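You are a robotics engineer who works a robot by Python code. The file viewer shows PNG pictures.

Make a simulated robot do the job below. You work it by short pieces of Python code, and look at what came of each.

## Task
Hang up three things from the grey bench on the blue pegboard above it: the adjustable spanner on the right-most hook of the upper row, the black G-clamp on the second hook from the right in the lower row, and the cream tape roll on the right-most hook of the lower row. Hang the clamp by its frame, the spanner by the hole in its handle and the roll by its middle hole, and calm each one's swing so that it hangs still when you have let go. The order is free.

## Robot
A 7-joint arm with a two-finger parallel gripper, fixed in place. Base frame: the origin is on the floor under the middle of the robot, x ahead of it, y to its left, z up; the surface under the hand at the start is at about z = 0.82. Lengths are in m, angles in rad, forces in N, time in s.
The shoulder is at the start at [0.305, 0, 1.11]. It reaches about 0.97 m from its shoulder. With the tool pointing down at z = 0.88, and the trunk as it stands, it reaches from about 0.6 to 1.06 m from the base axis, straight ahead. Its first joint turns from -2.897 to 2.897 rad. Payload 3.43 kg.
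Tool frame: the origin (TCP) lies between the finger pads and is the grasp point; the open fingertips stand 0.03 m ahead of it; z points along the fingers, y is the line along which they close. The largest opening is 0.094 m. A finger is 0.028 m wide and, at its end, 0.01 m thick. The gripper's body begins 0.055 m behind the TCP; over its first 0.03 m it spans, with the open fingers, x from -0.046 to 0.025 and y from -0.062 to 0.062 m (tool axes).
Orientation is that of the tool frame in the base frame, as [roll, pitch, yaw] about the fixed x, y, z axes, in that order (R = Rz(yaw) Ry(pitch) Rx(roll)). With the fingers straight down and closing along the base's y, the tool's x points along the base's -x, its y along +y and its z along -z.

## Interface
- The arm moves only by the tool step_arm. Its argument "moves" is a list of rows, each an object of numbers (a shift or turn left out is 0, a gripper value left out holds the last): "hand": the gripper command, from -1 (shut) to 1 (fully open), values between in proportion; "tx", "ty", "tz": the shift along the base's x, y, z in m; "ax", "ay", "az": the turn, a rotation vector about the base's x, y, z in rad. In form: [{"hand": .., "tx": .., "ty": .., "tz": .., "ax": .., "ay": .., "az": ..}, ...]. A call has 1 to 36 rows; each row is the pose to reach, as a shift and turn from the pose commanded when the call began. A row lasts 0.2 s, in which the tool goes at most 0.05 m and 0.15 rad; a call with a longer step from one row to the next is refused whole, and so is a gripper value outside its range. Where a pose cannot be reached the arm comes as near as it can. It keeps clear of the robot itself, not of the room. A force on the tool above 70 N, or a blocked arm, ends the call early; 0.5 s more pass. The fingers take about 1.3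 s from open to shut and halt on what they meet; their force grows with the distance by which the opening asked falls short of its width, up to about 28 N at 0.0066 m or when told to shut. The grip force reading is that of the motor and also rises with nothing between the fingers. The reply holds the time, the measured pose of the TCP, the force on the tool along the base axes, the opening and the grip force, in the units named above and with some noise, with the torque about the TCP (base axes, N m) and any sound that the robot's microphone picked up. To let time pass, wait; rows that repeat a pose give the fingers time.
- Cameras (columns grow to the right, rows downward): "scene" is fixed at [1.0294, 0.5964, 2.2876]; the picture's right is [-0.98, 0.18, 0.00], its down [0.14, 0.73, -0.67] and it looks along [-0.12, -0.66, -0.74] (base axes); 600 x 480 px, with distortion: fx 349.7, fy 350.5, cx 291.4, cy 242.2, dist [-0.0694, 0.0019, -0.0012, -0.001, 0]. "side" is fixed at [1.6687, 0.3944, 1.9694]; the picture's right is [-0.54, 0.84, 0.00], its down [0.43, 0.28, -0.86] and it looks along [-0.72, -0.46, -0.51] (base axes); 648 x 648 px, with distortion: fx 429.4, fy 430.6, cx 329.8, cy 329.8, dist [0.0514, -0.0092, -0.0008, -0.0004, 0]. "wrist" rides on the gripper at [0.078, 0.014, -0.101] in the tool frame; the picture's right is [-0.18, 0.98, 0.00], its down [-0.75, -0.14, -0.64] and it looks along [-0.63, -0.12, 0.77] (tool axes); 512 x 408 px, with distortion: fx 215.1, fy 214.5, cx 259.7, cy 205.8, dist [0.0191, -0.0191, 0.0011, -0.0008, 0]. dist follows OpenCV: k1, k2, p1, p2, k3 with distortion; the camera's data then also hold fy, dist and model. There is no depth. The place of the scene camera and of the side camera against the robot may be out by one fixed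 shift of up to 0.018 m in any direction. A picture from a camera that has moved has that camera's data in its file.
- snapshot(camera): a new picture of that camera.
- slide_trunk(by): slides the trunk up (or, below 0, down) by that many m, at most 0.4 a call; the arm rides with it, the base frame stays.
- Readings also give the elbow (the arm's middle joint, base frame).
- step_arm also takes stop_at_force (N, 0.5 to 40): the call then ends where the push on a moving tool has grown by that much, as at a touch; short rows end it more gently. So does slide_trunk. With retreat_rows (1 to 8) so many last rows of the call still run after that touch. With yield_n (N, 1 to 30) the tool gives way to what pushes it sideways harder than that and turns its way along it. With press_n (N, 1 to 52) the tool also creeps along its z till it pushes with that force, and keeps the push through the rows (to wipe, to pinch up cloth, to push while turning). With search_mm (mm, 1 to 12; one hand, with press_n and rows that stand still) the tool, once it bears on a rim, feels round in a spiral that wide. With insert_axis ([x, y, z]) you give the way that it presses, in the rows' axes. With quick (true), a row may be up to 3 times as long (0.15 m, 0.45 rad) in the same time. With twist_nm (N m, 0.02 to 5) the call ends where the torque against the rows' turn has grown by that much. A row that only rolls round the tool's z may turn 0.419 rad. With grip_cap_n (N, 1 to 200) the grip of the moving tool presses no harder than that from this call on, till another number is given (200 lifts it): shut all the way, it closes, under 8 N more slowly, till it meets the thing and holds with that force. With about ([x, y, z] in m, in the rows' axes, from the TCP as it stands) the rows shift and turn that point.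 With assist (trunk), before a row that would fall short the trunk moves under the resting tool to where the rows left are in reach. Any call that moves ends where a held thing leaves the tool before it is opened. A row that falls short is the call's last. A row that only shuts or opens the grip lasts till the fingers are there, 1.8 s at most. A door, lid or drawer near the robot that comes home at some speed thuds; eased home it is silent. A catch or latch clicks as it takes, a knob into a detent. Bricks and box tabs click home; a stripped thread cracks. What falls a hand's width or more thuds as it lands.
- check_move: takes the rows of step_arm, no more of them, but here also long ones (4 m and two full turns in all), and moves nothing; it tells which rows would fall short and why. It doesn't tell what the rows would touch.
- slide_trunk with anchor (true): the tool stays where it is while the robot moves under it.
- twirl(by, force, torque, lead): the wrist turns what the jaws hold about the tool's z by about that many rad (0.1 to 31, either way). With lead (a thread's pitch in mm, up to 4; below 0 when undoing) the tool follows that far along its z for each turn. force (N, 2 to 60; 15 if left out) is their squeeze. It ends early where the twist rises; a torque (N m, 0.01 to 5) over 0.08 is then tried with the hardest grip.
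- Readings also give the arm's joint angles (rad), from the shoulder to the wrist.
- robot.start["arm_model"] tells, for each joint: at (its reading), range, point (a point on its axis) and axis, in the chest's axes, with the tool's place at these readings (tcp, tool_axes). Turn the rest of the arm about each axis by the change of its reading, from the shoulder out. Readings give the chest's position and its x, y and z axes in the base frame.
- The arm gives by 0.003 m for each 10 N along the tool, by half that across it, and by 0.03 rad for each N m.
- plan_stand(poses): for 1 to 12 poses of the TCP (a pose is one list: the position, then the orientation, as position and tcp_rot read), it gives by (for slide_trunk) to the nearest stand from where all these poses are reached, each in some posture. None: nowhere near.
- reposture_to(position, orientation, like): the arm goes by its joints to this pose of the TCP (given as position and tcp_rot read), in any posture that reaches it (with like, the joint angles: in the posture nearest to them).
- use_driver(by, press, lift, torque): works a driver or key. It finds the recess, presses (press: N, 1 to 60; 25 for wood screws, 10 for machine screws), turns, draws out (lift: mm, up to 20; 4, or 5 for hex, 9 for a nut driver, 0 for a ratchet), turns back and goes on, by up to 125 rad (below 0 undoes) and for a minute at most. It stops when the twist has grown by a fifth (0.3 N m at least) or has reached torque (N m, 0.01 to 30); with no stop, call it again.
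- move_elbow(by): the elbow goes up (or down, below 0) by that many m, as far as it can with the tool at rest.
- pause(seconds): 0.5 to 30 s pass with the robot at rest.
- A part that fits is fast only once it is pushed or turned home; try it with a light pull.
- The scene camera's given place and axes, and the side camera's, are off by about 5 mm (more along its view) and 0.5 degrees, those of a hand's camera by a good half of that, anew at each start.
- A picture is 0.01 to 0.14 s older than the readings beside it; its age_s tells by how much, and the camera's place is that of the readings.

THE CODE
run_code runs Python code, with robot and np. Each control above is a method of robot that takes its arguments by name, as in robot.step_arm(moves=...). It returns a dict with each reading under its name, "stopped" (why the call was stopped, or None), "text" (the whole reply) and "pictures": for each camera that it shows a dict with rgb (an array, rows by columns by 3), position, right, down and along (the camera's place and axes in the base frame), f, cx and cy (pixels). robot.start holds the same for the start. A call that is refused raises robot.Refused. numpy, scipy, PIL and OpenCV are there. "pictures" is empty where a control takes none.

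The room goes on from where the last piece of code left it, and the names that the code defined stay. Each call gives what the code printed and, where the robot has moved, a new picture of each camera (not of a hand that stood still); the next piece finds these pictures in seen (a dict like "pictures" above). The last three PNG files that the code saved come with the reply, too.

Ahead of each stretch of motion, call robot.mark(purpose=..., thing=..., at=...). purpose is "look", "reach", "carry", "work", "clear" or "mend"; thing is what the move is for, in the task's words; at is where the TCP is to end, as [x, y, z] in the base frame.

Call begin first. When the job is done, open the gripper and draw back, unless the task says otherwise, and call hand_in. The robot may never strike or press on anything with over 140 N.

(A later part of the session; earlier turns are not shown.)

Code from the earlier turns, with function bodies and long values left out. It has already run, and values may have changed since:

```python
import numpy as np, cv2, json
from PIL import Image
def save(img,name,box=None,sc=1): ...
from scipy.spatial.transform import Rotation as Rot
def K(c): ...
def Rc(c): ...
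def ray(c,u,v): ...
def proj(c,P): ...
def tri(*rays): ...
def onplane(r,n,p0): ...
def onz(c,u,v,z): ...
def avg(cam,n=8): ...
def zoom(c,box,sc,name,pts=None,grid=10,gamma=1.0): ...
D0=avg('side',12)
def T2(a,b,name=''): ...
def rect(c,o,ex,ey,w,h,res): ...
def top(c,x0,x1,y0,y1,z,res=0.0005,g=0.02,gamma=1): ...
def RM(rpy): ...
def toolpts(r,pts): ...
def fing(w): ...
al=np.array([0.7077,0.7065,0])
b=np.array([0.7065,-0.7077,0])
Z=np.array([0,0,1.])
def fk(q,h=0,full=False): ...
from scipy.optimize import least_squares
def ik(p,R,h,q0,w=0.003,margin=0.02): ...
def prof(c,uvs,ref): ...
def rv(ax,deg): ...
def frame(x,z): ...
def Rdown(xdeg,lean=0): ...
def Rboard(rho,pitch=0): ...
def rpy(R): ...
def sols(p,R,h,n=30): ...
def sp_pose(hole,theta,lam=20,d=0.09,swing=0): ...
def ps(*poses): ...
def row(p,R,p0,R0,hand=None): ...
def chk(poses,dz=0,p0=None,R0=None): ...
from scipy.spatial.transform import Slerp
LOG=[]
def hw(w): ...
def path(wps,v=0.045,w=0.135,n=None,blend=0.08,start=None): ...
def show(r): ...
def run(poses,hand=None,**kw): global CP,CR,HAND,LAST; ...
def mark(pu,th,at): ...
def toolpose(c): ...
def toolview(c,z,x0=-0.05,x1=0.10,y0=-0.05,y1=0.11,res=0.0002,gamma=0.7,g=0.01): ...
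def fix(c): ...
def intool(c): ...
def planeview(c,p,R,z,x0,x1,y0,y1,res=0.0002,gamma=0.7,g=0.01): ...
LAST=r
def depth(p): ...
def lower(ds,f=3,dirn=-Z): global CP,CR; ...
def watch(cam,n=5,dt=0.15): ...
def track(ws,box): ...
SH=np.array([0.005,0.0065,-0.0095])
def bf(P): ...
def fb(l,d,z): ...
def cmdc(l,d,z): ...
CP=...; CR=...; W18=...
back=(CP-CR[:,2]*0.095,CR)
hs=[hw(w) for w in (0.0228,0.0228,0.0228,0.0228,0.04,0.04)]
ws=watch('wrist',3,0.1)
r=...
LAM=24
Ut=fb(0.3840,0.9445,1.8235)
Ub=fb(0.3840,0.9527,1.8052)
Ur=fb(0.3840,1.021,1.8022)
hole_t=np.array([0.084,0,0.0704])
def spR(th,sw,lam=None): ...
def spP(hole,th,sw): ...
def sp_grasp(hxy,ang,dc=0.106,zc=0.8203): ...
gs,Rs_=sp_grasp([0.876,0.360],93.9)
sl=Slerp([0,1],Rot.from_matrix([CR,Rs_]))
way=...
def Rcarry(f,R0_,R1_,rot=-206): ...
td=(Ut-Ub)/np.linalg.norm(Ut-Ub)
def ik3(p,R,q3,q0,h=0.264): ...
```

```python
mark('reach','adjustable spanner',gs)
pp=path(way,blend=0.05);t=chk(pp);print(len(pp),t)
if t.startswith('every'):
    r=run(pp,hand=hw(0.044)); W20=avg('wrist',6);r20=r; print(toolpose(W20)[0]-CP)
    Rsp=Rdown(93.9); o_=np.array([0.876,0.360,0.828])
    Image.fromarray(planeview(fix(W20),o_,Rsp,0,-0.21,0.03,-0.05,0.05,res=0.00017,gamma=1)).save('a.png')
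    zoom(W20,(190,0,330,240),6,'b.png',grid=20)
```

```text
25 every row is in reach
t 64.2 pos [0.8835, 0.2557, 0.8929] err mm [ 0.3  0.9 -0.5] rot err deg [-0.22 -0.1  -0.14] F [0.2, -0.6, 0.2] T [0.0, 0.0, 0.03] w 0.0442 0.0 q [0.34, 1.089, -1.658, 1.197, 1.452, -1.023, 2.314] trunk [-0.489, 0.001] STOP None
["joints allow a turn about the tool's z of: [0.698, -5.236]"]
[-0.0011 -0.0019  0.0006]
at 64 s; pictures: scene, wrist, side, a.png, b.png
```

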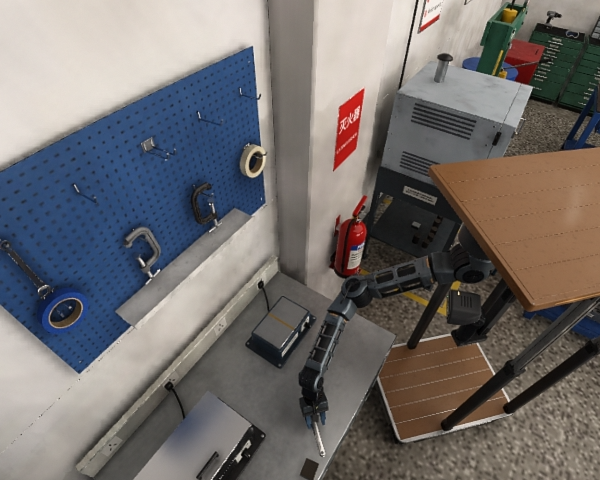

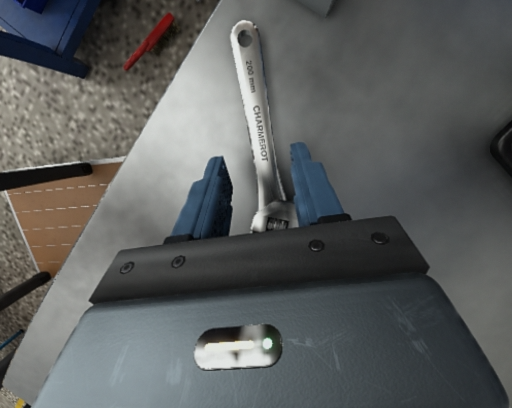

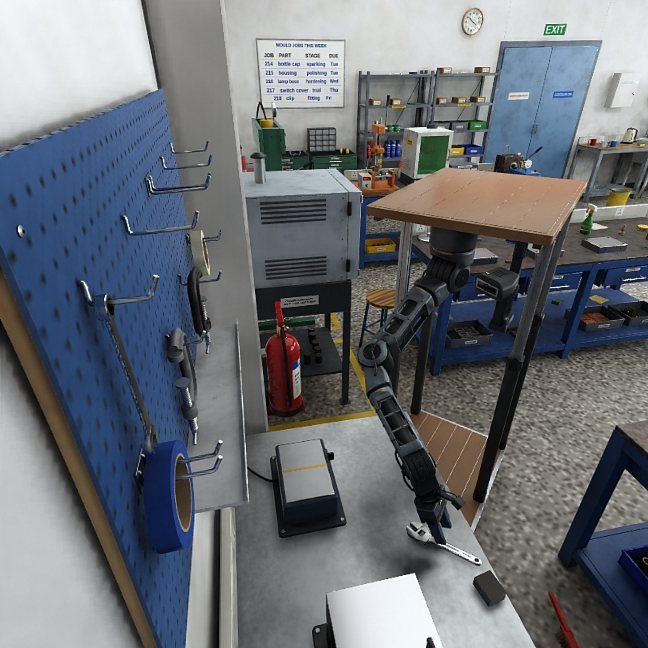

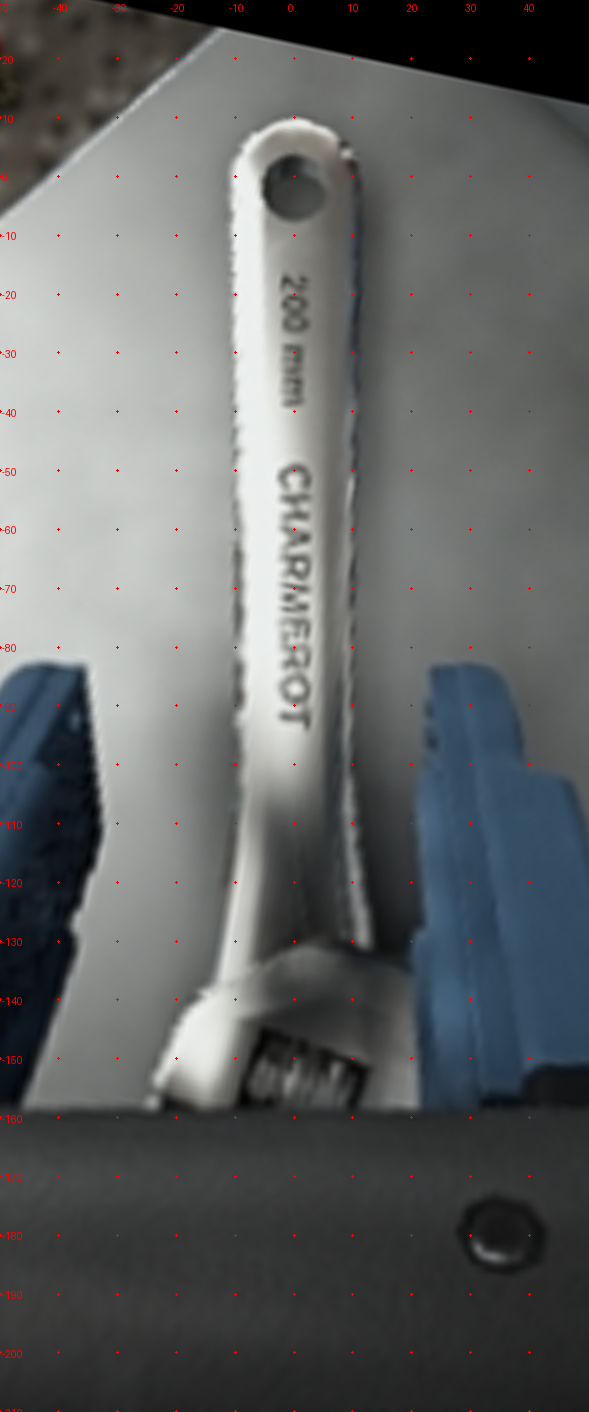

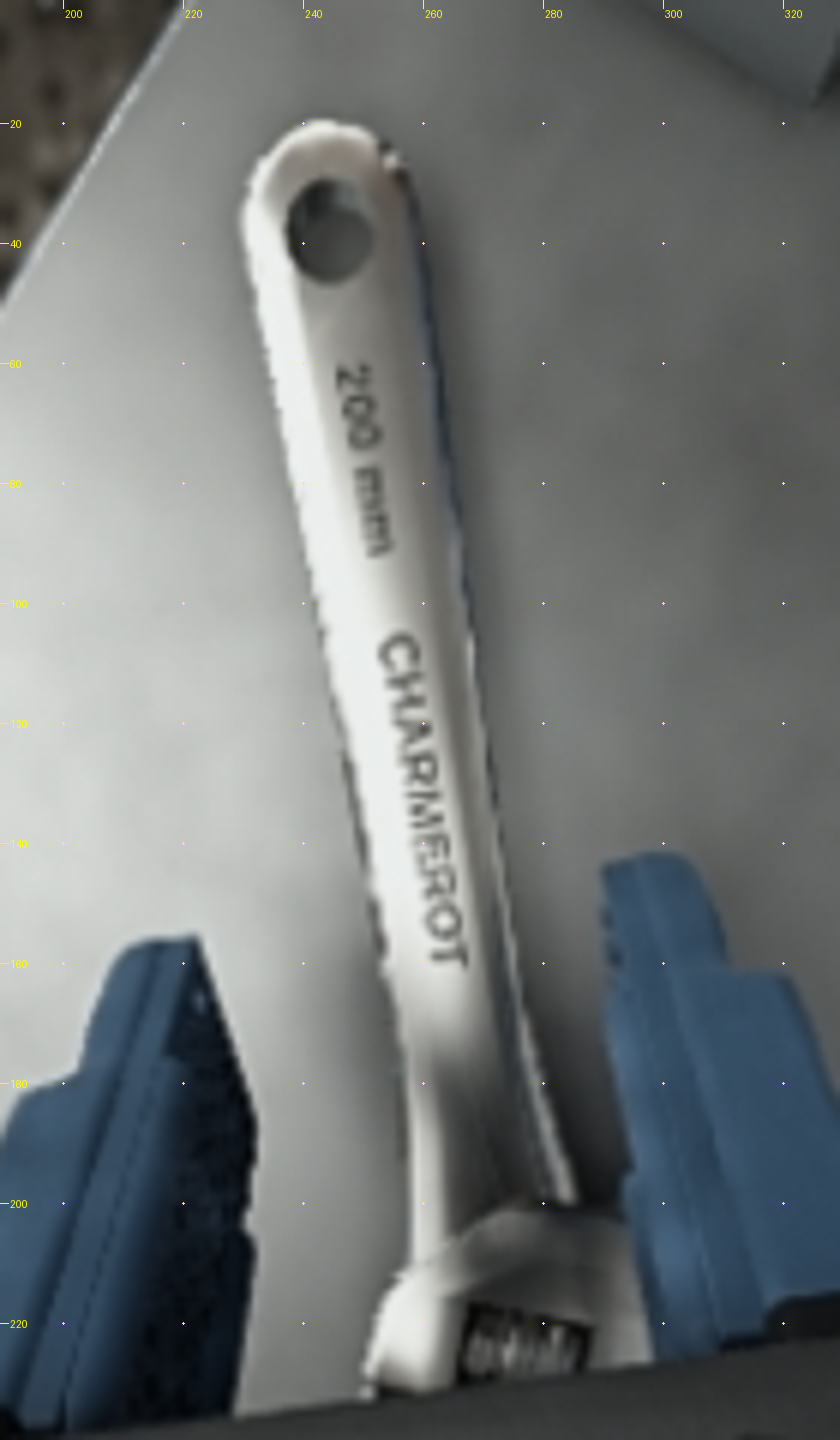

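```python
gs,Rs_=sp_grasp([0.8765,0.3585],93.9)
offr=(np.array(LAST['position'])+toolpose(W20)[0])/2-CP
ds=[30,20,12,7,4,2.5,1.5,0.7,0,-0.6,-1.2,-1.8,-2.4,-3,-3.6,-4.2]
r=run([(gs+Z*d*1e-3,Rs_) for d in ds],stop_at_force=2.5)
if r['stopped']: CP=np.r_[gs[:2],r['position'][2]-offr[2]];CR=Rs_
W21=avg('wrist',6);r21=r
r=run([(CP+Z*0.0003,CR)],hand=-1)
W22=avg('wrist',6);r22=r
print(toolpose(W21)[0],toolpose(W22)[0],gs)
Image.fromarray(np.hstack([planeview(fix(W),o_,Rsp,0,-0.16,0.02,-0.04,0.04,res=0.00016,gamma=1) for W in (W20,W21,W22)])).save('a.png')
```

```text
RESYNC
t 67.4 pos [0.884, 0.2533, 0.8536] err mm [0. 0. 0.] rot err deg [0. 0. 0.] F [-0.2, 0.5, -0.2] T [-0.02, 0.01, 0.0] w 0.0442 0.1 q [0.305, 1.03, -1.646, 1.094, 1.442, -0.99, 2.239] trunk [-0.489, 0.001] STOP stopped in row 11: the force on the tool changed by as much as was asked; the commanded pose now lies on the row's line, as far along as the tool got
["joints allow a turn about the tool's z of: [0.698, -5.236]", "stopped in row 11: the force on the tool changed by as much as was asked; the commanded pose now lies on the row's line, as far along as the tool got"]
t 68.3 pos [0.8838, 0.253, 0.854] err mm [ 0.1 -0.3  0.1] rot err deg [ 0.29  0.05 -0.09] F [0.5, 0.4, 0.8] T [0.02, 0.01, 0.0] w 0.0225 28.0 q [0.309, 1.026, -1.642, 1.096, 1.445, -0.988, 2.234] trunk [-0.489, 0.001] STOP None
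["joints allow a turn about the tool's z of: [0.698, -5.236]"]
[0.8812 0.2536 0.8531] [0.8806 0.252  0.8537] [0.8837 0.2533 0.8534]
at 68 s; pictures: scene, wrist, side, a.png
```

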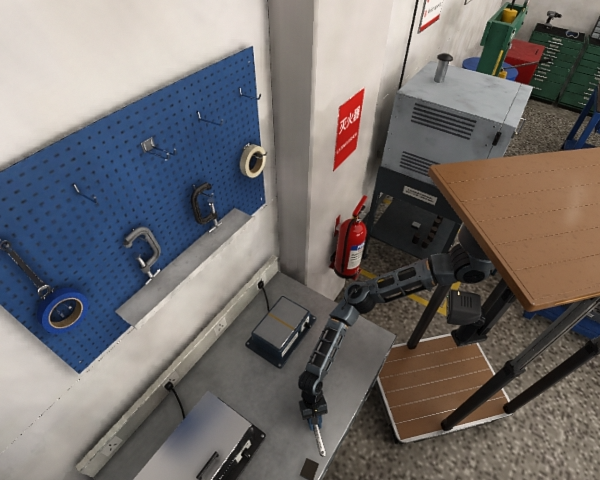

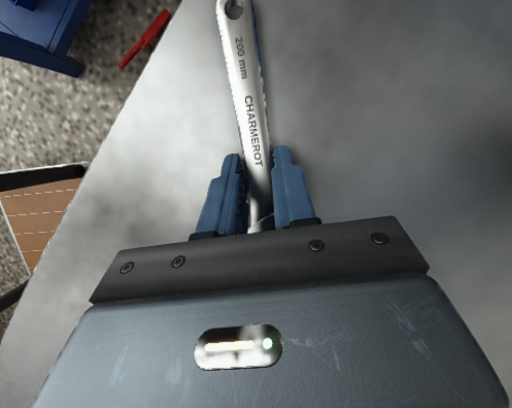

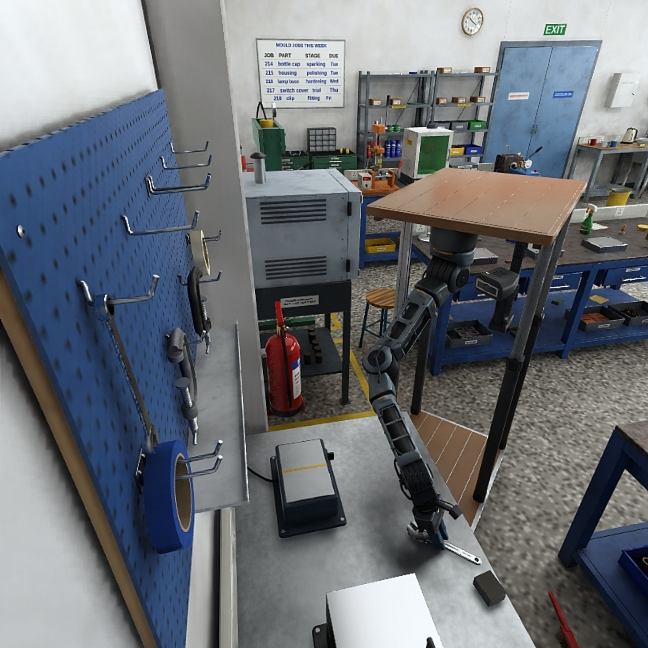

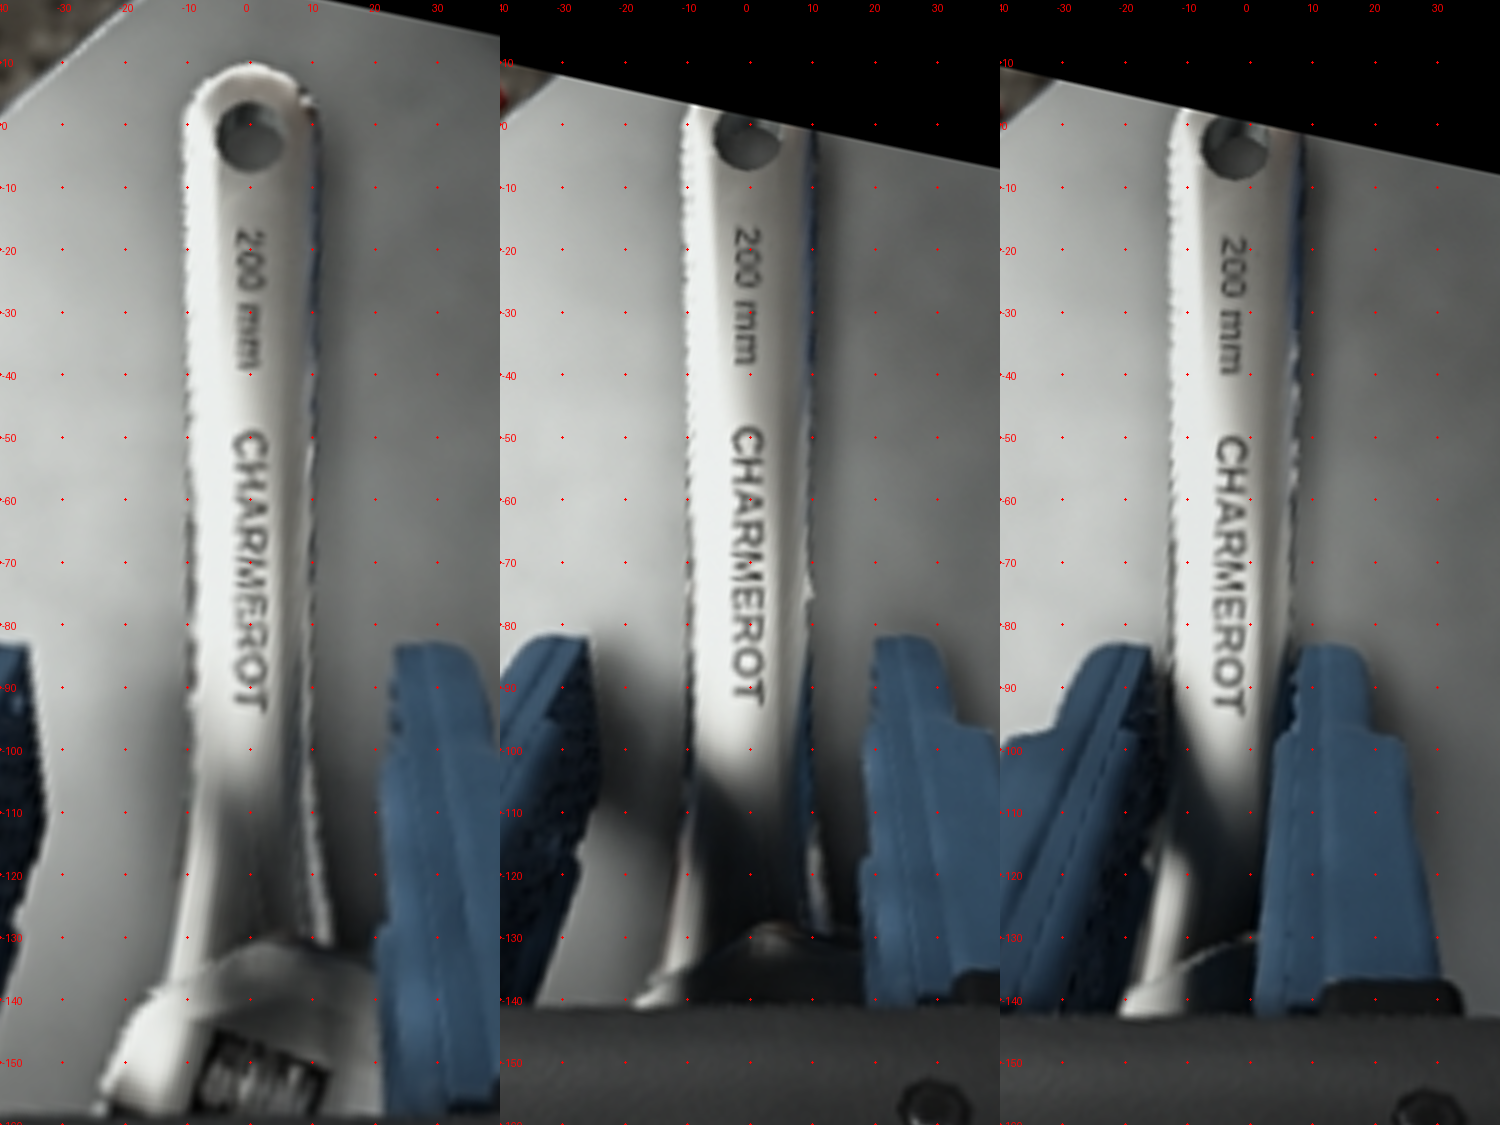

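```python
mark('carry','adjustable spanner',spP(Ub+b*0.017,2,0)[0])
r=run(path([(CP+Z*0.07,CR)],n=6)); W23=avg('wrist',6);r23=r
Rl=rv([0,1,0],-LAM)   # spanner frame in tool axes
p_,R_=toolpose(W22); hf=R_.T@(o_+Rsp@np.array([-0.0033,-0.0025,0])-p_); print('hole top in tool',hf)
def spview(W,x0=-0.11,x1=0.012,w=0.025,res=0.00011,z=0): return planeview(intool(W),hf,Rl,z,x0,x1,-w,w,res=res,gamma=1,g=0.005)
Image.fromarray(np.hstack([spview(W) for W in (W22,W23)])).save('a.png')
```

```text
t 69.8 pos [0.8824, 0.2533, 0.9225] err mm [-1.3 -0.  -1.4] rot err deg [ 0.18  0.04 -0.09] F [-0.3, 0.5, -2.9] T [-0.01, -0.01, -0.03] w 0.0224 28.2 q [0.368, 1.112, -1.63, 1.264, 1.443, -1.07, 2.351] trunk [-0.489, 0.001] STOP None
["joints allow a turn about the tool's z of: [0.698, -5.236]"]
hole top in tool [0.0851 0.0001 0.0663]
at 70 s; pictures: scene, wrist, side, a.png
```

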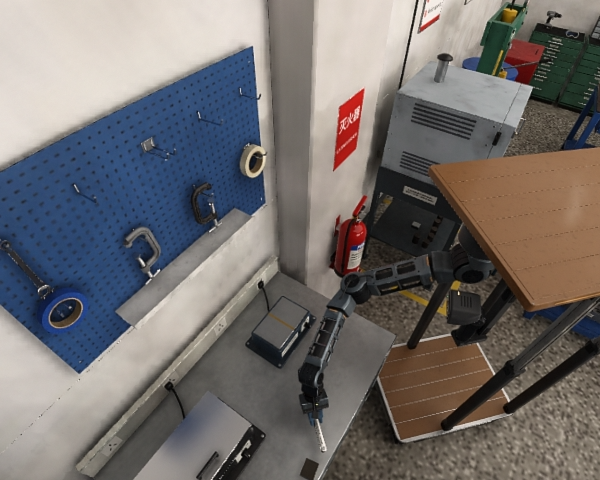

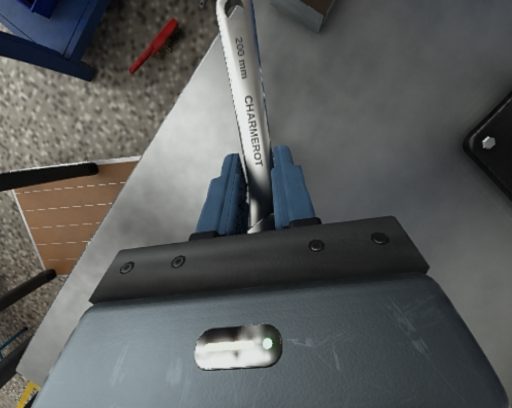

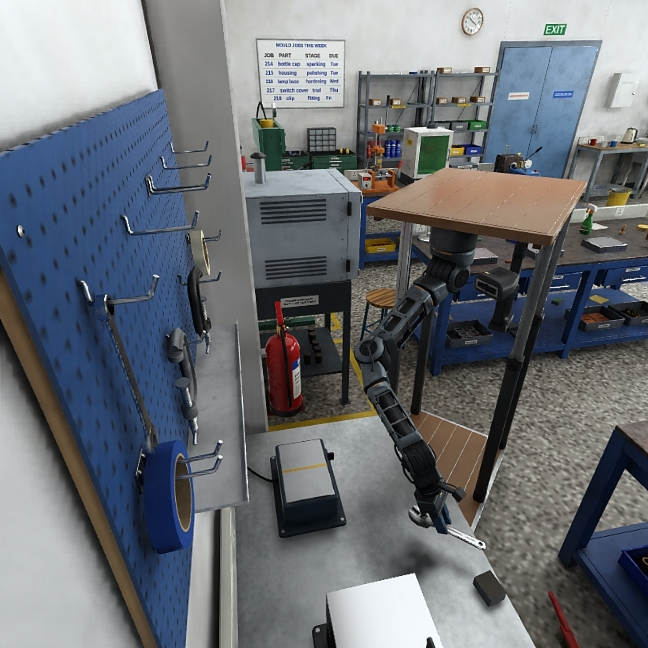

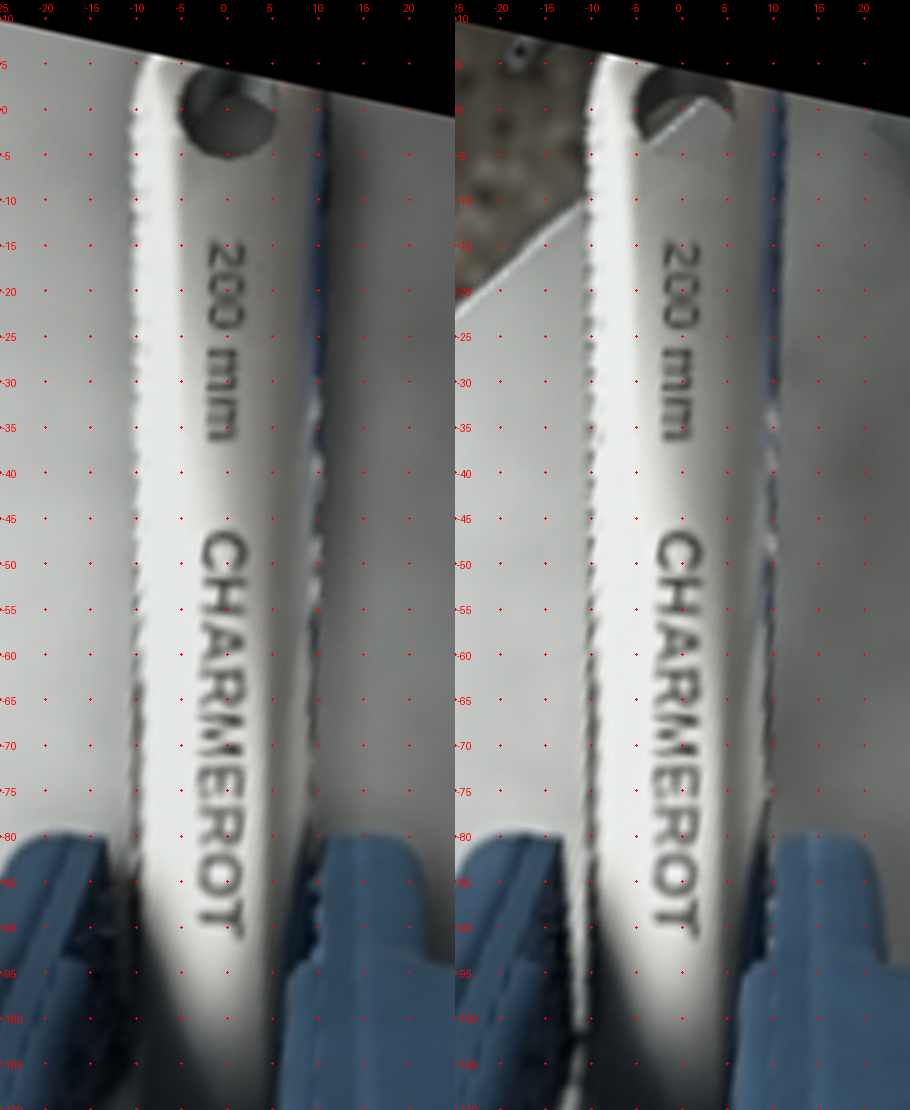

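```python
hole_t=np.array([0.0836,0.0001,0.0703]); LAM=25.2
view=spP(Ut-b*0.055+al*0.022+Z*0.018,34,16)
Rs0=CR.copy()
tail=[spP(Ut+td*0.009,52,16),spP(Ub+td*0.005,48,16),spP(Ub,35,16),spP(Ub+b*0.017,2,16),spP(Ub+b*0.017,2,0)]
PP={}
for i,(v1,v2) in enumerate((([0.9,0.12,1.2],[0.9,-0.08,1.5]),([0.93,0.12,1.2],[0.95,-0.08,1.5]),([0.95,0.12,1.2],[1.0,-0.05,1.5]),([0.98,0.12,1.2],[1.05,-0.02,1.5]))):
    w2=[(np.array(v1),Rcarry(0.33,Rs0,view[1])),(np.array(v2),Rcarry(0.7,Rs0,view[1])),view]
    pp=path(w2,w=0.14,blend=0.06);PP[i]=pp
    print(i,len(pp),chk(pp)[:100],'|',chk(pp[1::2]+[view]+tail)[:200])
print(view[0])
```

```text
0 32 would fall short: row 27 (row 27: the arm would meet the robot's body; short by 0.036 m and 6.074 ra | would fall short: row 14, 18 (row 14: the arm would meet the robot's body; short by 0.073 m and 5.969 rad; another posture of the arm reaches the last pose; with assist the robot looks for a place fro
1 32 would fall short: row 27 (row 27: the arm would meet the robot's body; short by 0.036 m and 6.004 ra | would fall short: row 14, 18 (row 14: the arm would meet the robot's body; short by 0.073 m and 5.899 rad; another posture of the arm reaches the last pose; with assist the robot looks for a place fro
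2 32 would fall short: row 27 (row 27: the arm would meet the robot's body; short by 0.04 m and 5.934 rad | would fall short: row 14, 18 (row 14: the arm would meet the robot's body; short by 0.08 m and 5.829 rad; another posture of the arm reaches the last pose; with assist the robot looks for a place from
3 32 would fall short: row 27 (row 27: the arm would meet the robot's body; short by 0.042 m and 5.847 ra | would fall short: row 14, 18 (row 14: the arm would meet the robot's body; short by 0.084 m and 5.76 rad; another posture of the arm reaches the last pose; with assist the robot looks for a place from
[ 0.8799 -0.2654  1.7731]
at 70 s; pictures: scene, wrist, side
```

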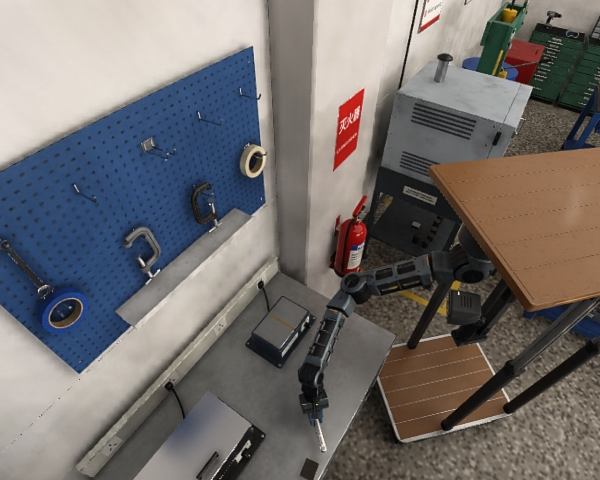

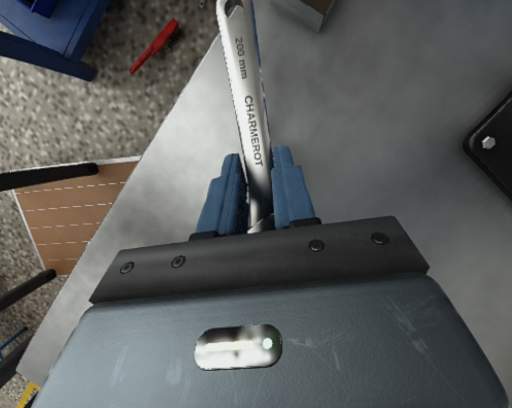

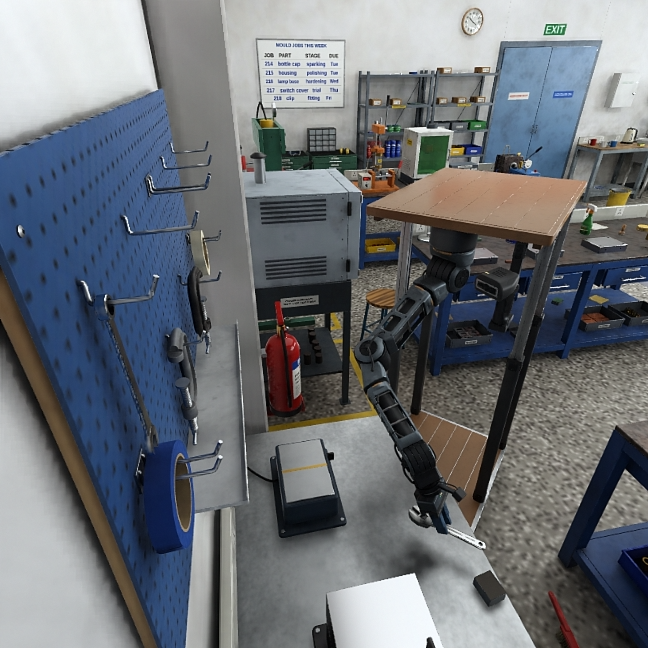

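```python
def rows(poses,hs=None):
    out=[];prev=np.zeros(3)
    for i,(p,R) in enumerate(poses):
        r=row(p,R,CP,CR,None if hs is None else hs[i]);a=np.array([r['ax'],r['ay'],r['az']]);n=np.linalg.norm(a)
        if n>1e-6:
            a2=a*(1-2*np.pi/n)
            if np.linalg.norm(a2-prev)<np.linalg.norm(a-prev): a=a2
        r['ax'],r['ay'],r['az']=map(float,a);prev=a;out.append(r)
    return out
def chk(poses):
    try: return robot.check_move(moves=rows(poses))['text']
    except robot.Refused as e: return 'REF '+str(e)
def run(poses,hand=None,**kw):
    global CP,CR,LAST
    n=len(poses)
    hs=[None]*n if hand is None else (list(hand) if hasattr(hand,'__len__') else [hand]*n)
    r=robot.step_arm(moves=rows(poses,hs),**kw)
    if r['stopped'] is None and np.linalg.norm(np.array(r['position'])-poses[-1][0])<0.008: CP,CR=poses[-1][0].copy(),poses[-1][1].copy()
    else: print('RESYNC'); CP,CR=np.array(r['position']),RM(r['tcp_rot'])
    LAST=r;LOG.append(r);show(r);return r
for i,pp in PP.items(): print(i,len(pp),chk(pp)[:100],'|',chk(pp[1::2]+[view]+tail)[:200])
```

```text
0 32 every row is in reach | would fall short: row 18 (row 18: the arm would meet the robot's body; short by 0.016 m and 0.175 rad; another posture of the arm reaches the last pose; with assist the robot looks for a place from wh
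1 32 every row is in reach | would fall short: row 18 (row 18: the arm would meet the robot's body; short by 0.011 m and 0.07 rad; another posture of the arm reaches the last pose; with assist the robot looks for a place from whi
2 32 every row is in reach | would fall short: row 18 (row 18: the arm would meet the robot's body; short by 0.016 m and 0.175 rad; another posture of the arm reaches the last pose; with assist the robot looks for a place from wh
3 32 every row is in reach | would fall short: row 18 (row 18: the arm would meet the robot's body; short by 0.017 m and 0.175 rad; another posture of the arm reaches the last pose; with assist the robot looks for a place from wh
at 70 s; pictures: scene, wrist, side
```

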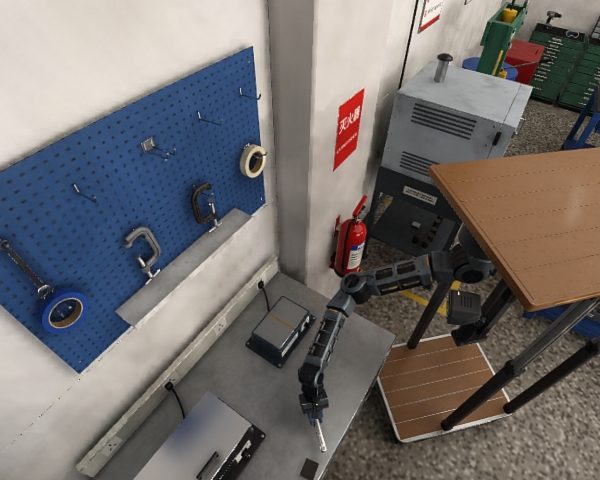

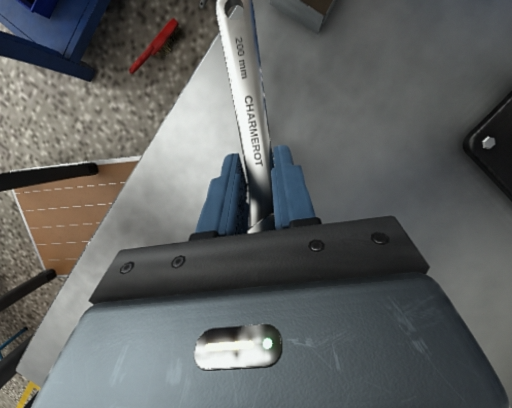

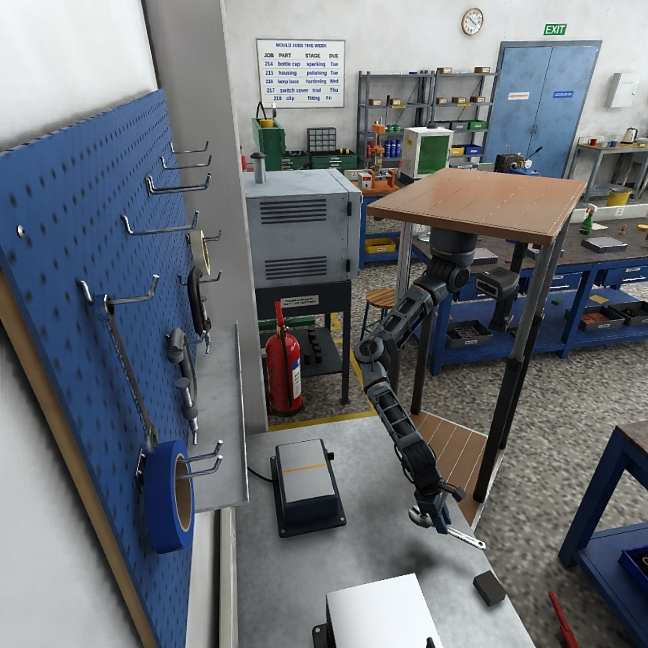

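```python
pp=PP[1]
Rl=rv([0,1,0],-LAM)
e1=hole_t+Rl@np.array([0.012,0,0]); e2=hole_t+Rl@np.array([-0.2,0,0])
dm=[(round(float(1.026-(p+R@e1)@b),3),round(float(1.026-(p+R@e2)@b),3),round(float(min((p+R@e1)[2],(p+R@e2)[2])),2)) for p,R in pp]; print(dm)
if min(min(d[:2]) for d in dm)>0.12:
    r=run(pp); W24=avg('wrist',8);S24=avg('scene',8);D24=avg('side',8);r24=r; print(toolpose(W24)[0]-CP)
    zoom(W24,(180,0,340,110),8,'a.png',proj(fix(W24),[Ut,Ub,Ur]),grid=10)
    Image.fromarray(np.hstack([spview(W) for W in (W22,W24)])).save('b.png')
    Image.fromarray(planeview(D24,Ut-SH,frame(Z,-al),0,-0.19,0.05,-0.09,0.21,res=0.0002,gamma=0.8)).save('c.png')
```

```text
[(0.668, 0.505, 0.9), (0.663, 0.492, 0.91), (0.655, 0.473, 0.93), (0.644, 0.454, 0.95), (0.631, 0.437, 0.97), (0.616, 0.422, 0.99), (0.6, 0.409, 1.01), (0.581, 0.397, 1.03), (0.561, 0.387, 1.06), (0.54, 0.379, 1.08), (0.517, 0.371, 1.1), (0.493, 0.365, 1.13), (0.468, 0.359, 1.16), (0.443, 0.353, 1.19), (0.416, 0.349, 1.22), (0.389, 0.344, 1.25), (0.361, 0.34, 1.28), (0.334, 0.337, 1.32), (0.306, 0.333, 1.36), (0.28, 0.329, 1.39), (0.256, 0.324, 1.43), (0.235, 0.319, 1.48), (0.216, 0.314, 1.52), (0.201, 0.307, 1.53), (0.187, 0.3, 1.55), (0.175, 0.292, 1.57), (0.164, 0.284, 1.59), (0.153, 0.274, 1.62), (0.144, 0.264, 1.64), (0.136, 0.253, 1.66), (0.131, 0.246, 1.68), (0.13, 0.244, 1.68)]
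t 77.2 pos [0.8797, -0.2651, 1.7715] err mm [-0.2  0.3 -1.6] rot err deg [-0.08 -0.06  0.15] F [-0.4, 0.0, -3.8] T [0.05, 0.07, 0.0] w 0.0223 28.5 q [0.97, 2.051, -0.935, 1.403, 0.557, -1.738, -1.96] trunk [-0.489, 0.001] STOP None
["joints allow a turn about the tool's z of: [6.109, 0.0]"]
[-0.0009  0.0021 -0.0019]
at 77 s; pictures: scene, wrist, side, a.png, b.png, c.png
```

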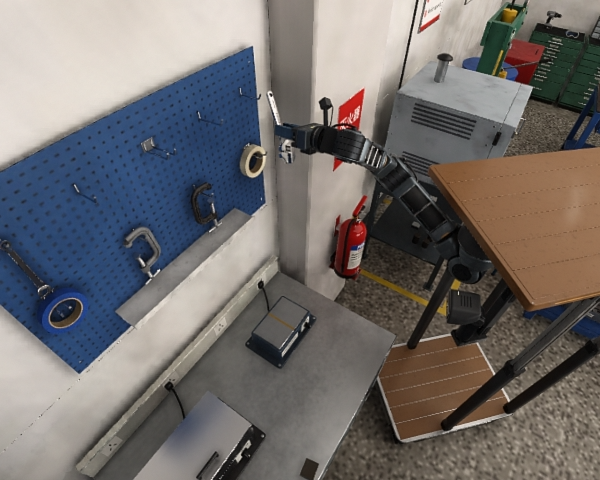

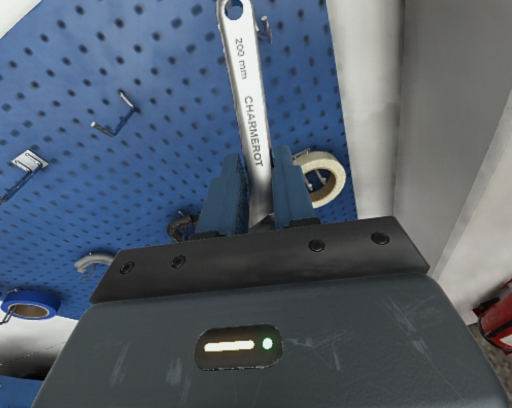

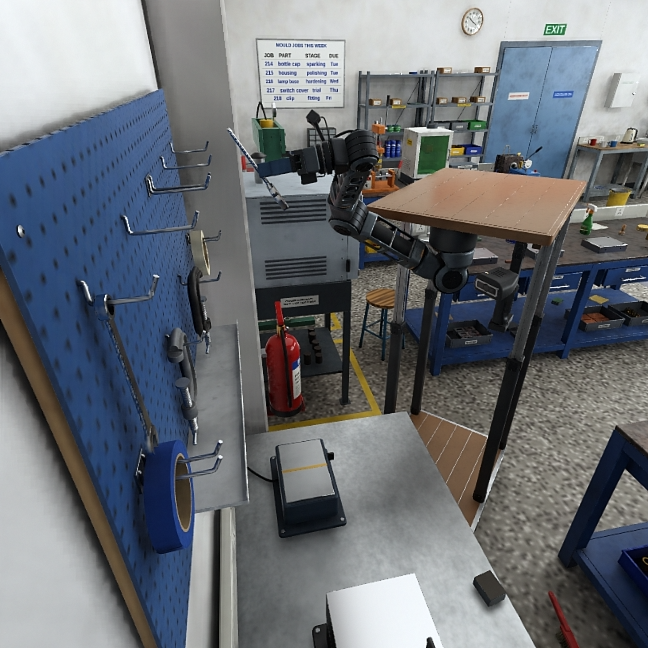

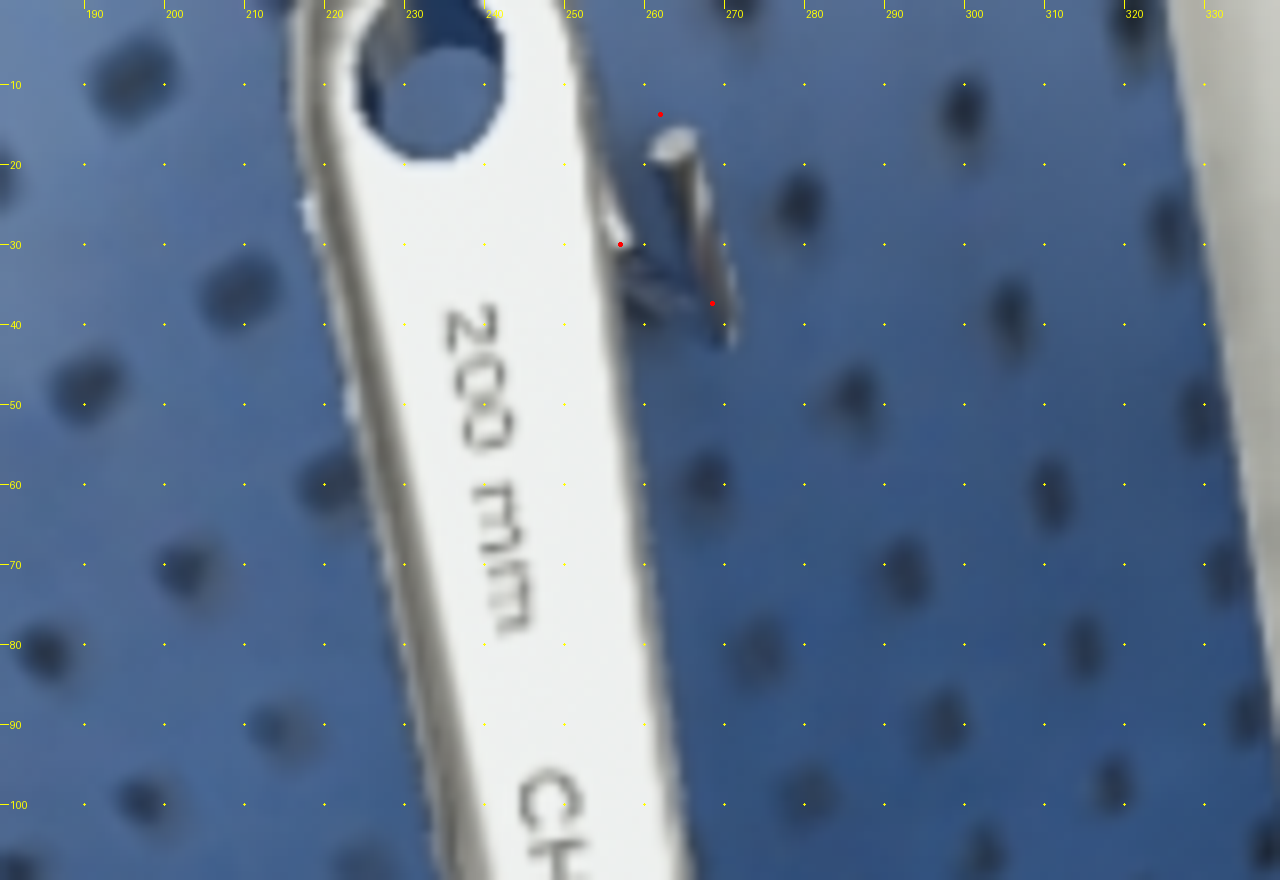

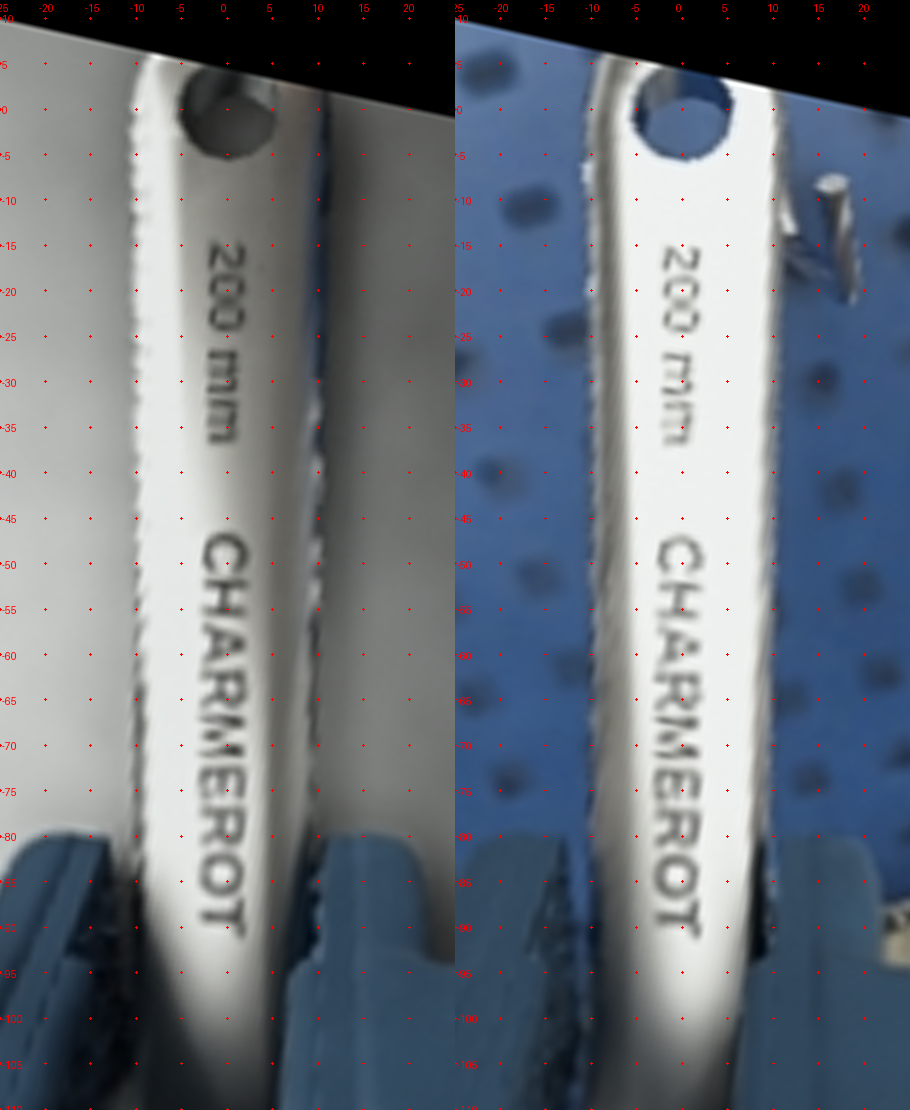

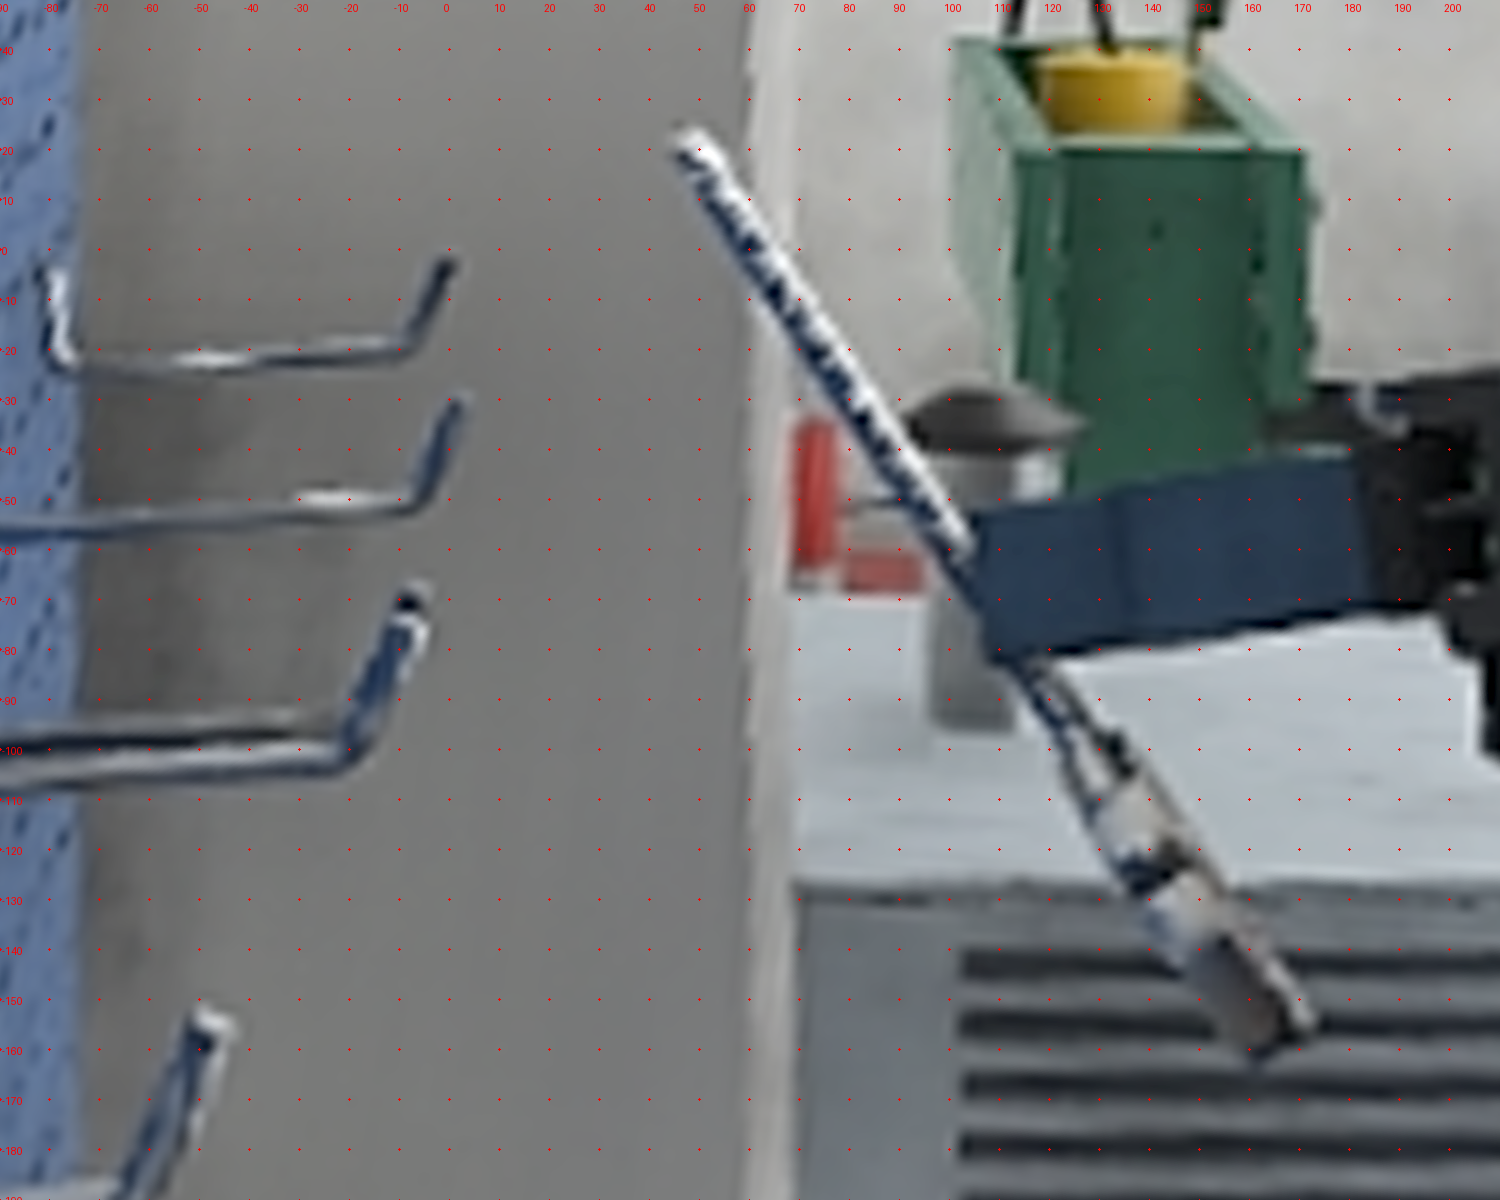

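```python
F24=fix(W24);p_,R_=toolpose(W24)
H=p_+R_@hole_t; print('hole',bf(H),'cmd',bf(CP+CR@hole_t))
for nm,uv,ref in (('tip',(263.6,17.4),Ut),('bend',(269,40.3),Ub),('root',(257.5,32),Ur)):
    print(nm,bf(onplane(ray(F24,*uv),b,ref)))
Rside=frame(Z,-al); Oside=Ut-SH
def sidept(out,up,lat): # point seen at (out,up) mm in the rectified side view, at true lateral coordinate lat
    P=Oside+Rside@np.array([up*1e-3,out*1e-3,0]);o=np.array(D0['position']);return onplane((o,P-o),al,fb(lat,0,0)-SH)+SH
E=H+rv(al,34)@Z*0.0113
print('end model',bf(E),'side',bf(sidept(46.8,23.0,E@al)),'tip side',bf(sidept(0,-1.5,0.383)))
J=p_+R_@(hole_t+Rl@np.array([-0.198,0,0])); print('jaw',bf(J),bf(sidept(167.5,-159,J@al+0.008)))
fc=p_+R_@np.array([0.014,-0.016,0.03]); print('finger',bf(fc),bf(sidept(103.5,-53,fc@al)))
for th in (46,48,50,52): print(th,chk([spP(Ut+td*0.009,th,16)]+tail[2:]))
q=np.array(LAST['joint angles']);print(LAST['elbow'])
for q3 in (-0.935,-0.6,-0.4,-0.2):
    qq=ik3(CP,CR,q3,q);print(np.round(qq,2),fk(qq,0.264,True)[2][3])
```

```text
hole [0.4068 0.8875 1.8395] cmd [0.406  0.8895 1.8415]
tip [0.3838 0.9445 1.821 ]
bend [0.3844 0.9527 1.8031]
root [0.3843 1.021  1.8004]
end model [0.4068 0.8938 1.8488] side [0.4068 0.8977 1.8489] tip side [0.383  0.9445 1.8219]
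jaw [0.4615 0.7808 1.6819] [0.4694 0.7866 1.6878]
finger [0.4444 0.8411 1.7832] [0.4444 0.8442 1.7811]
46 every row is in reach
48 every row is in reach
50 every row is in reach
52 every row is in reach
[0.5273, -0.2693, 1.5805]
[ 0.96  2.05 -0.94  1.39  0.55 -1.73 -1.97] [ 0.5292 -0.2667  1.5783]
[ 0.72  1.83 -0.6   1.39  0.08 -1.84 -2.31] [ 0.6062 -0.2343  1.5062]
[ 0.56  1.74 -0.4   1.39 -0.19 -1.83 -2.52] [ 0.6435 -0.1946  1.4772]
[ 0.4   1.69 -0.2   1.39 -0.44 -1.77 -2.7 ] [ 0.6718 -0.1455  1.4598]
at 77 s; pictures: scene, wrist, side
```

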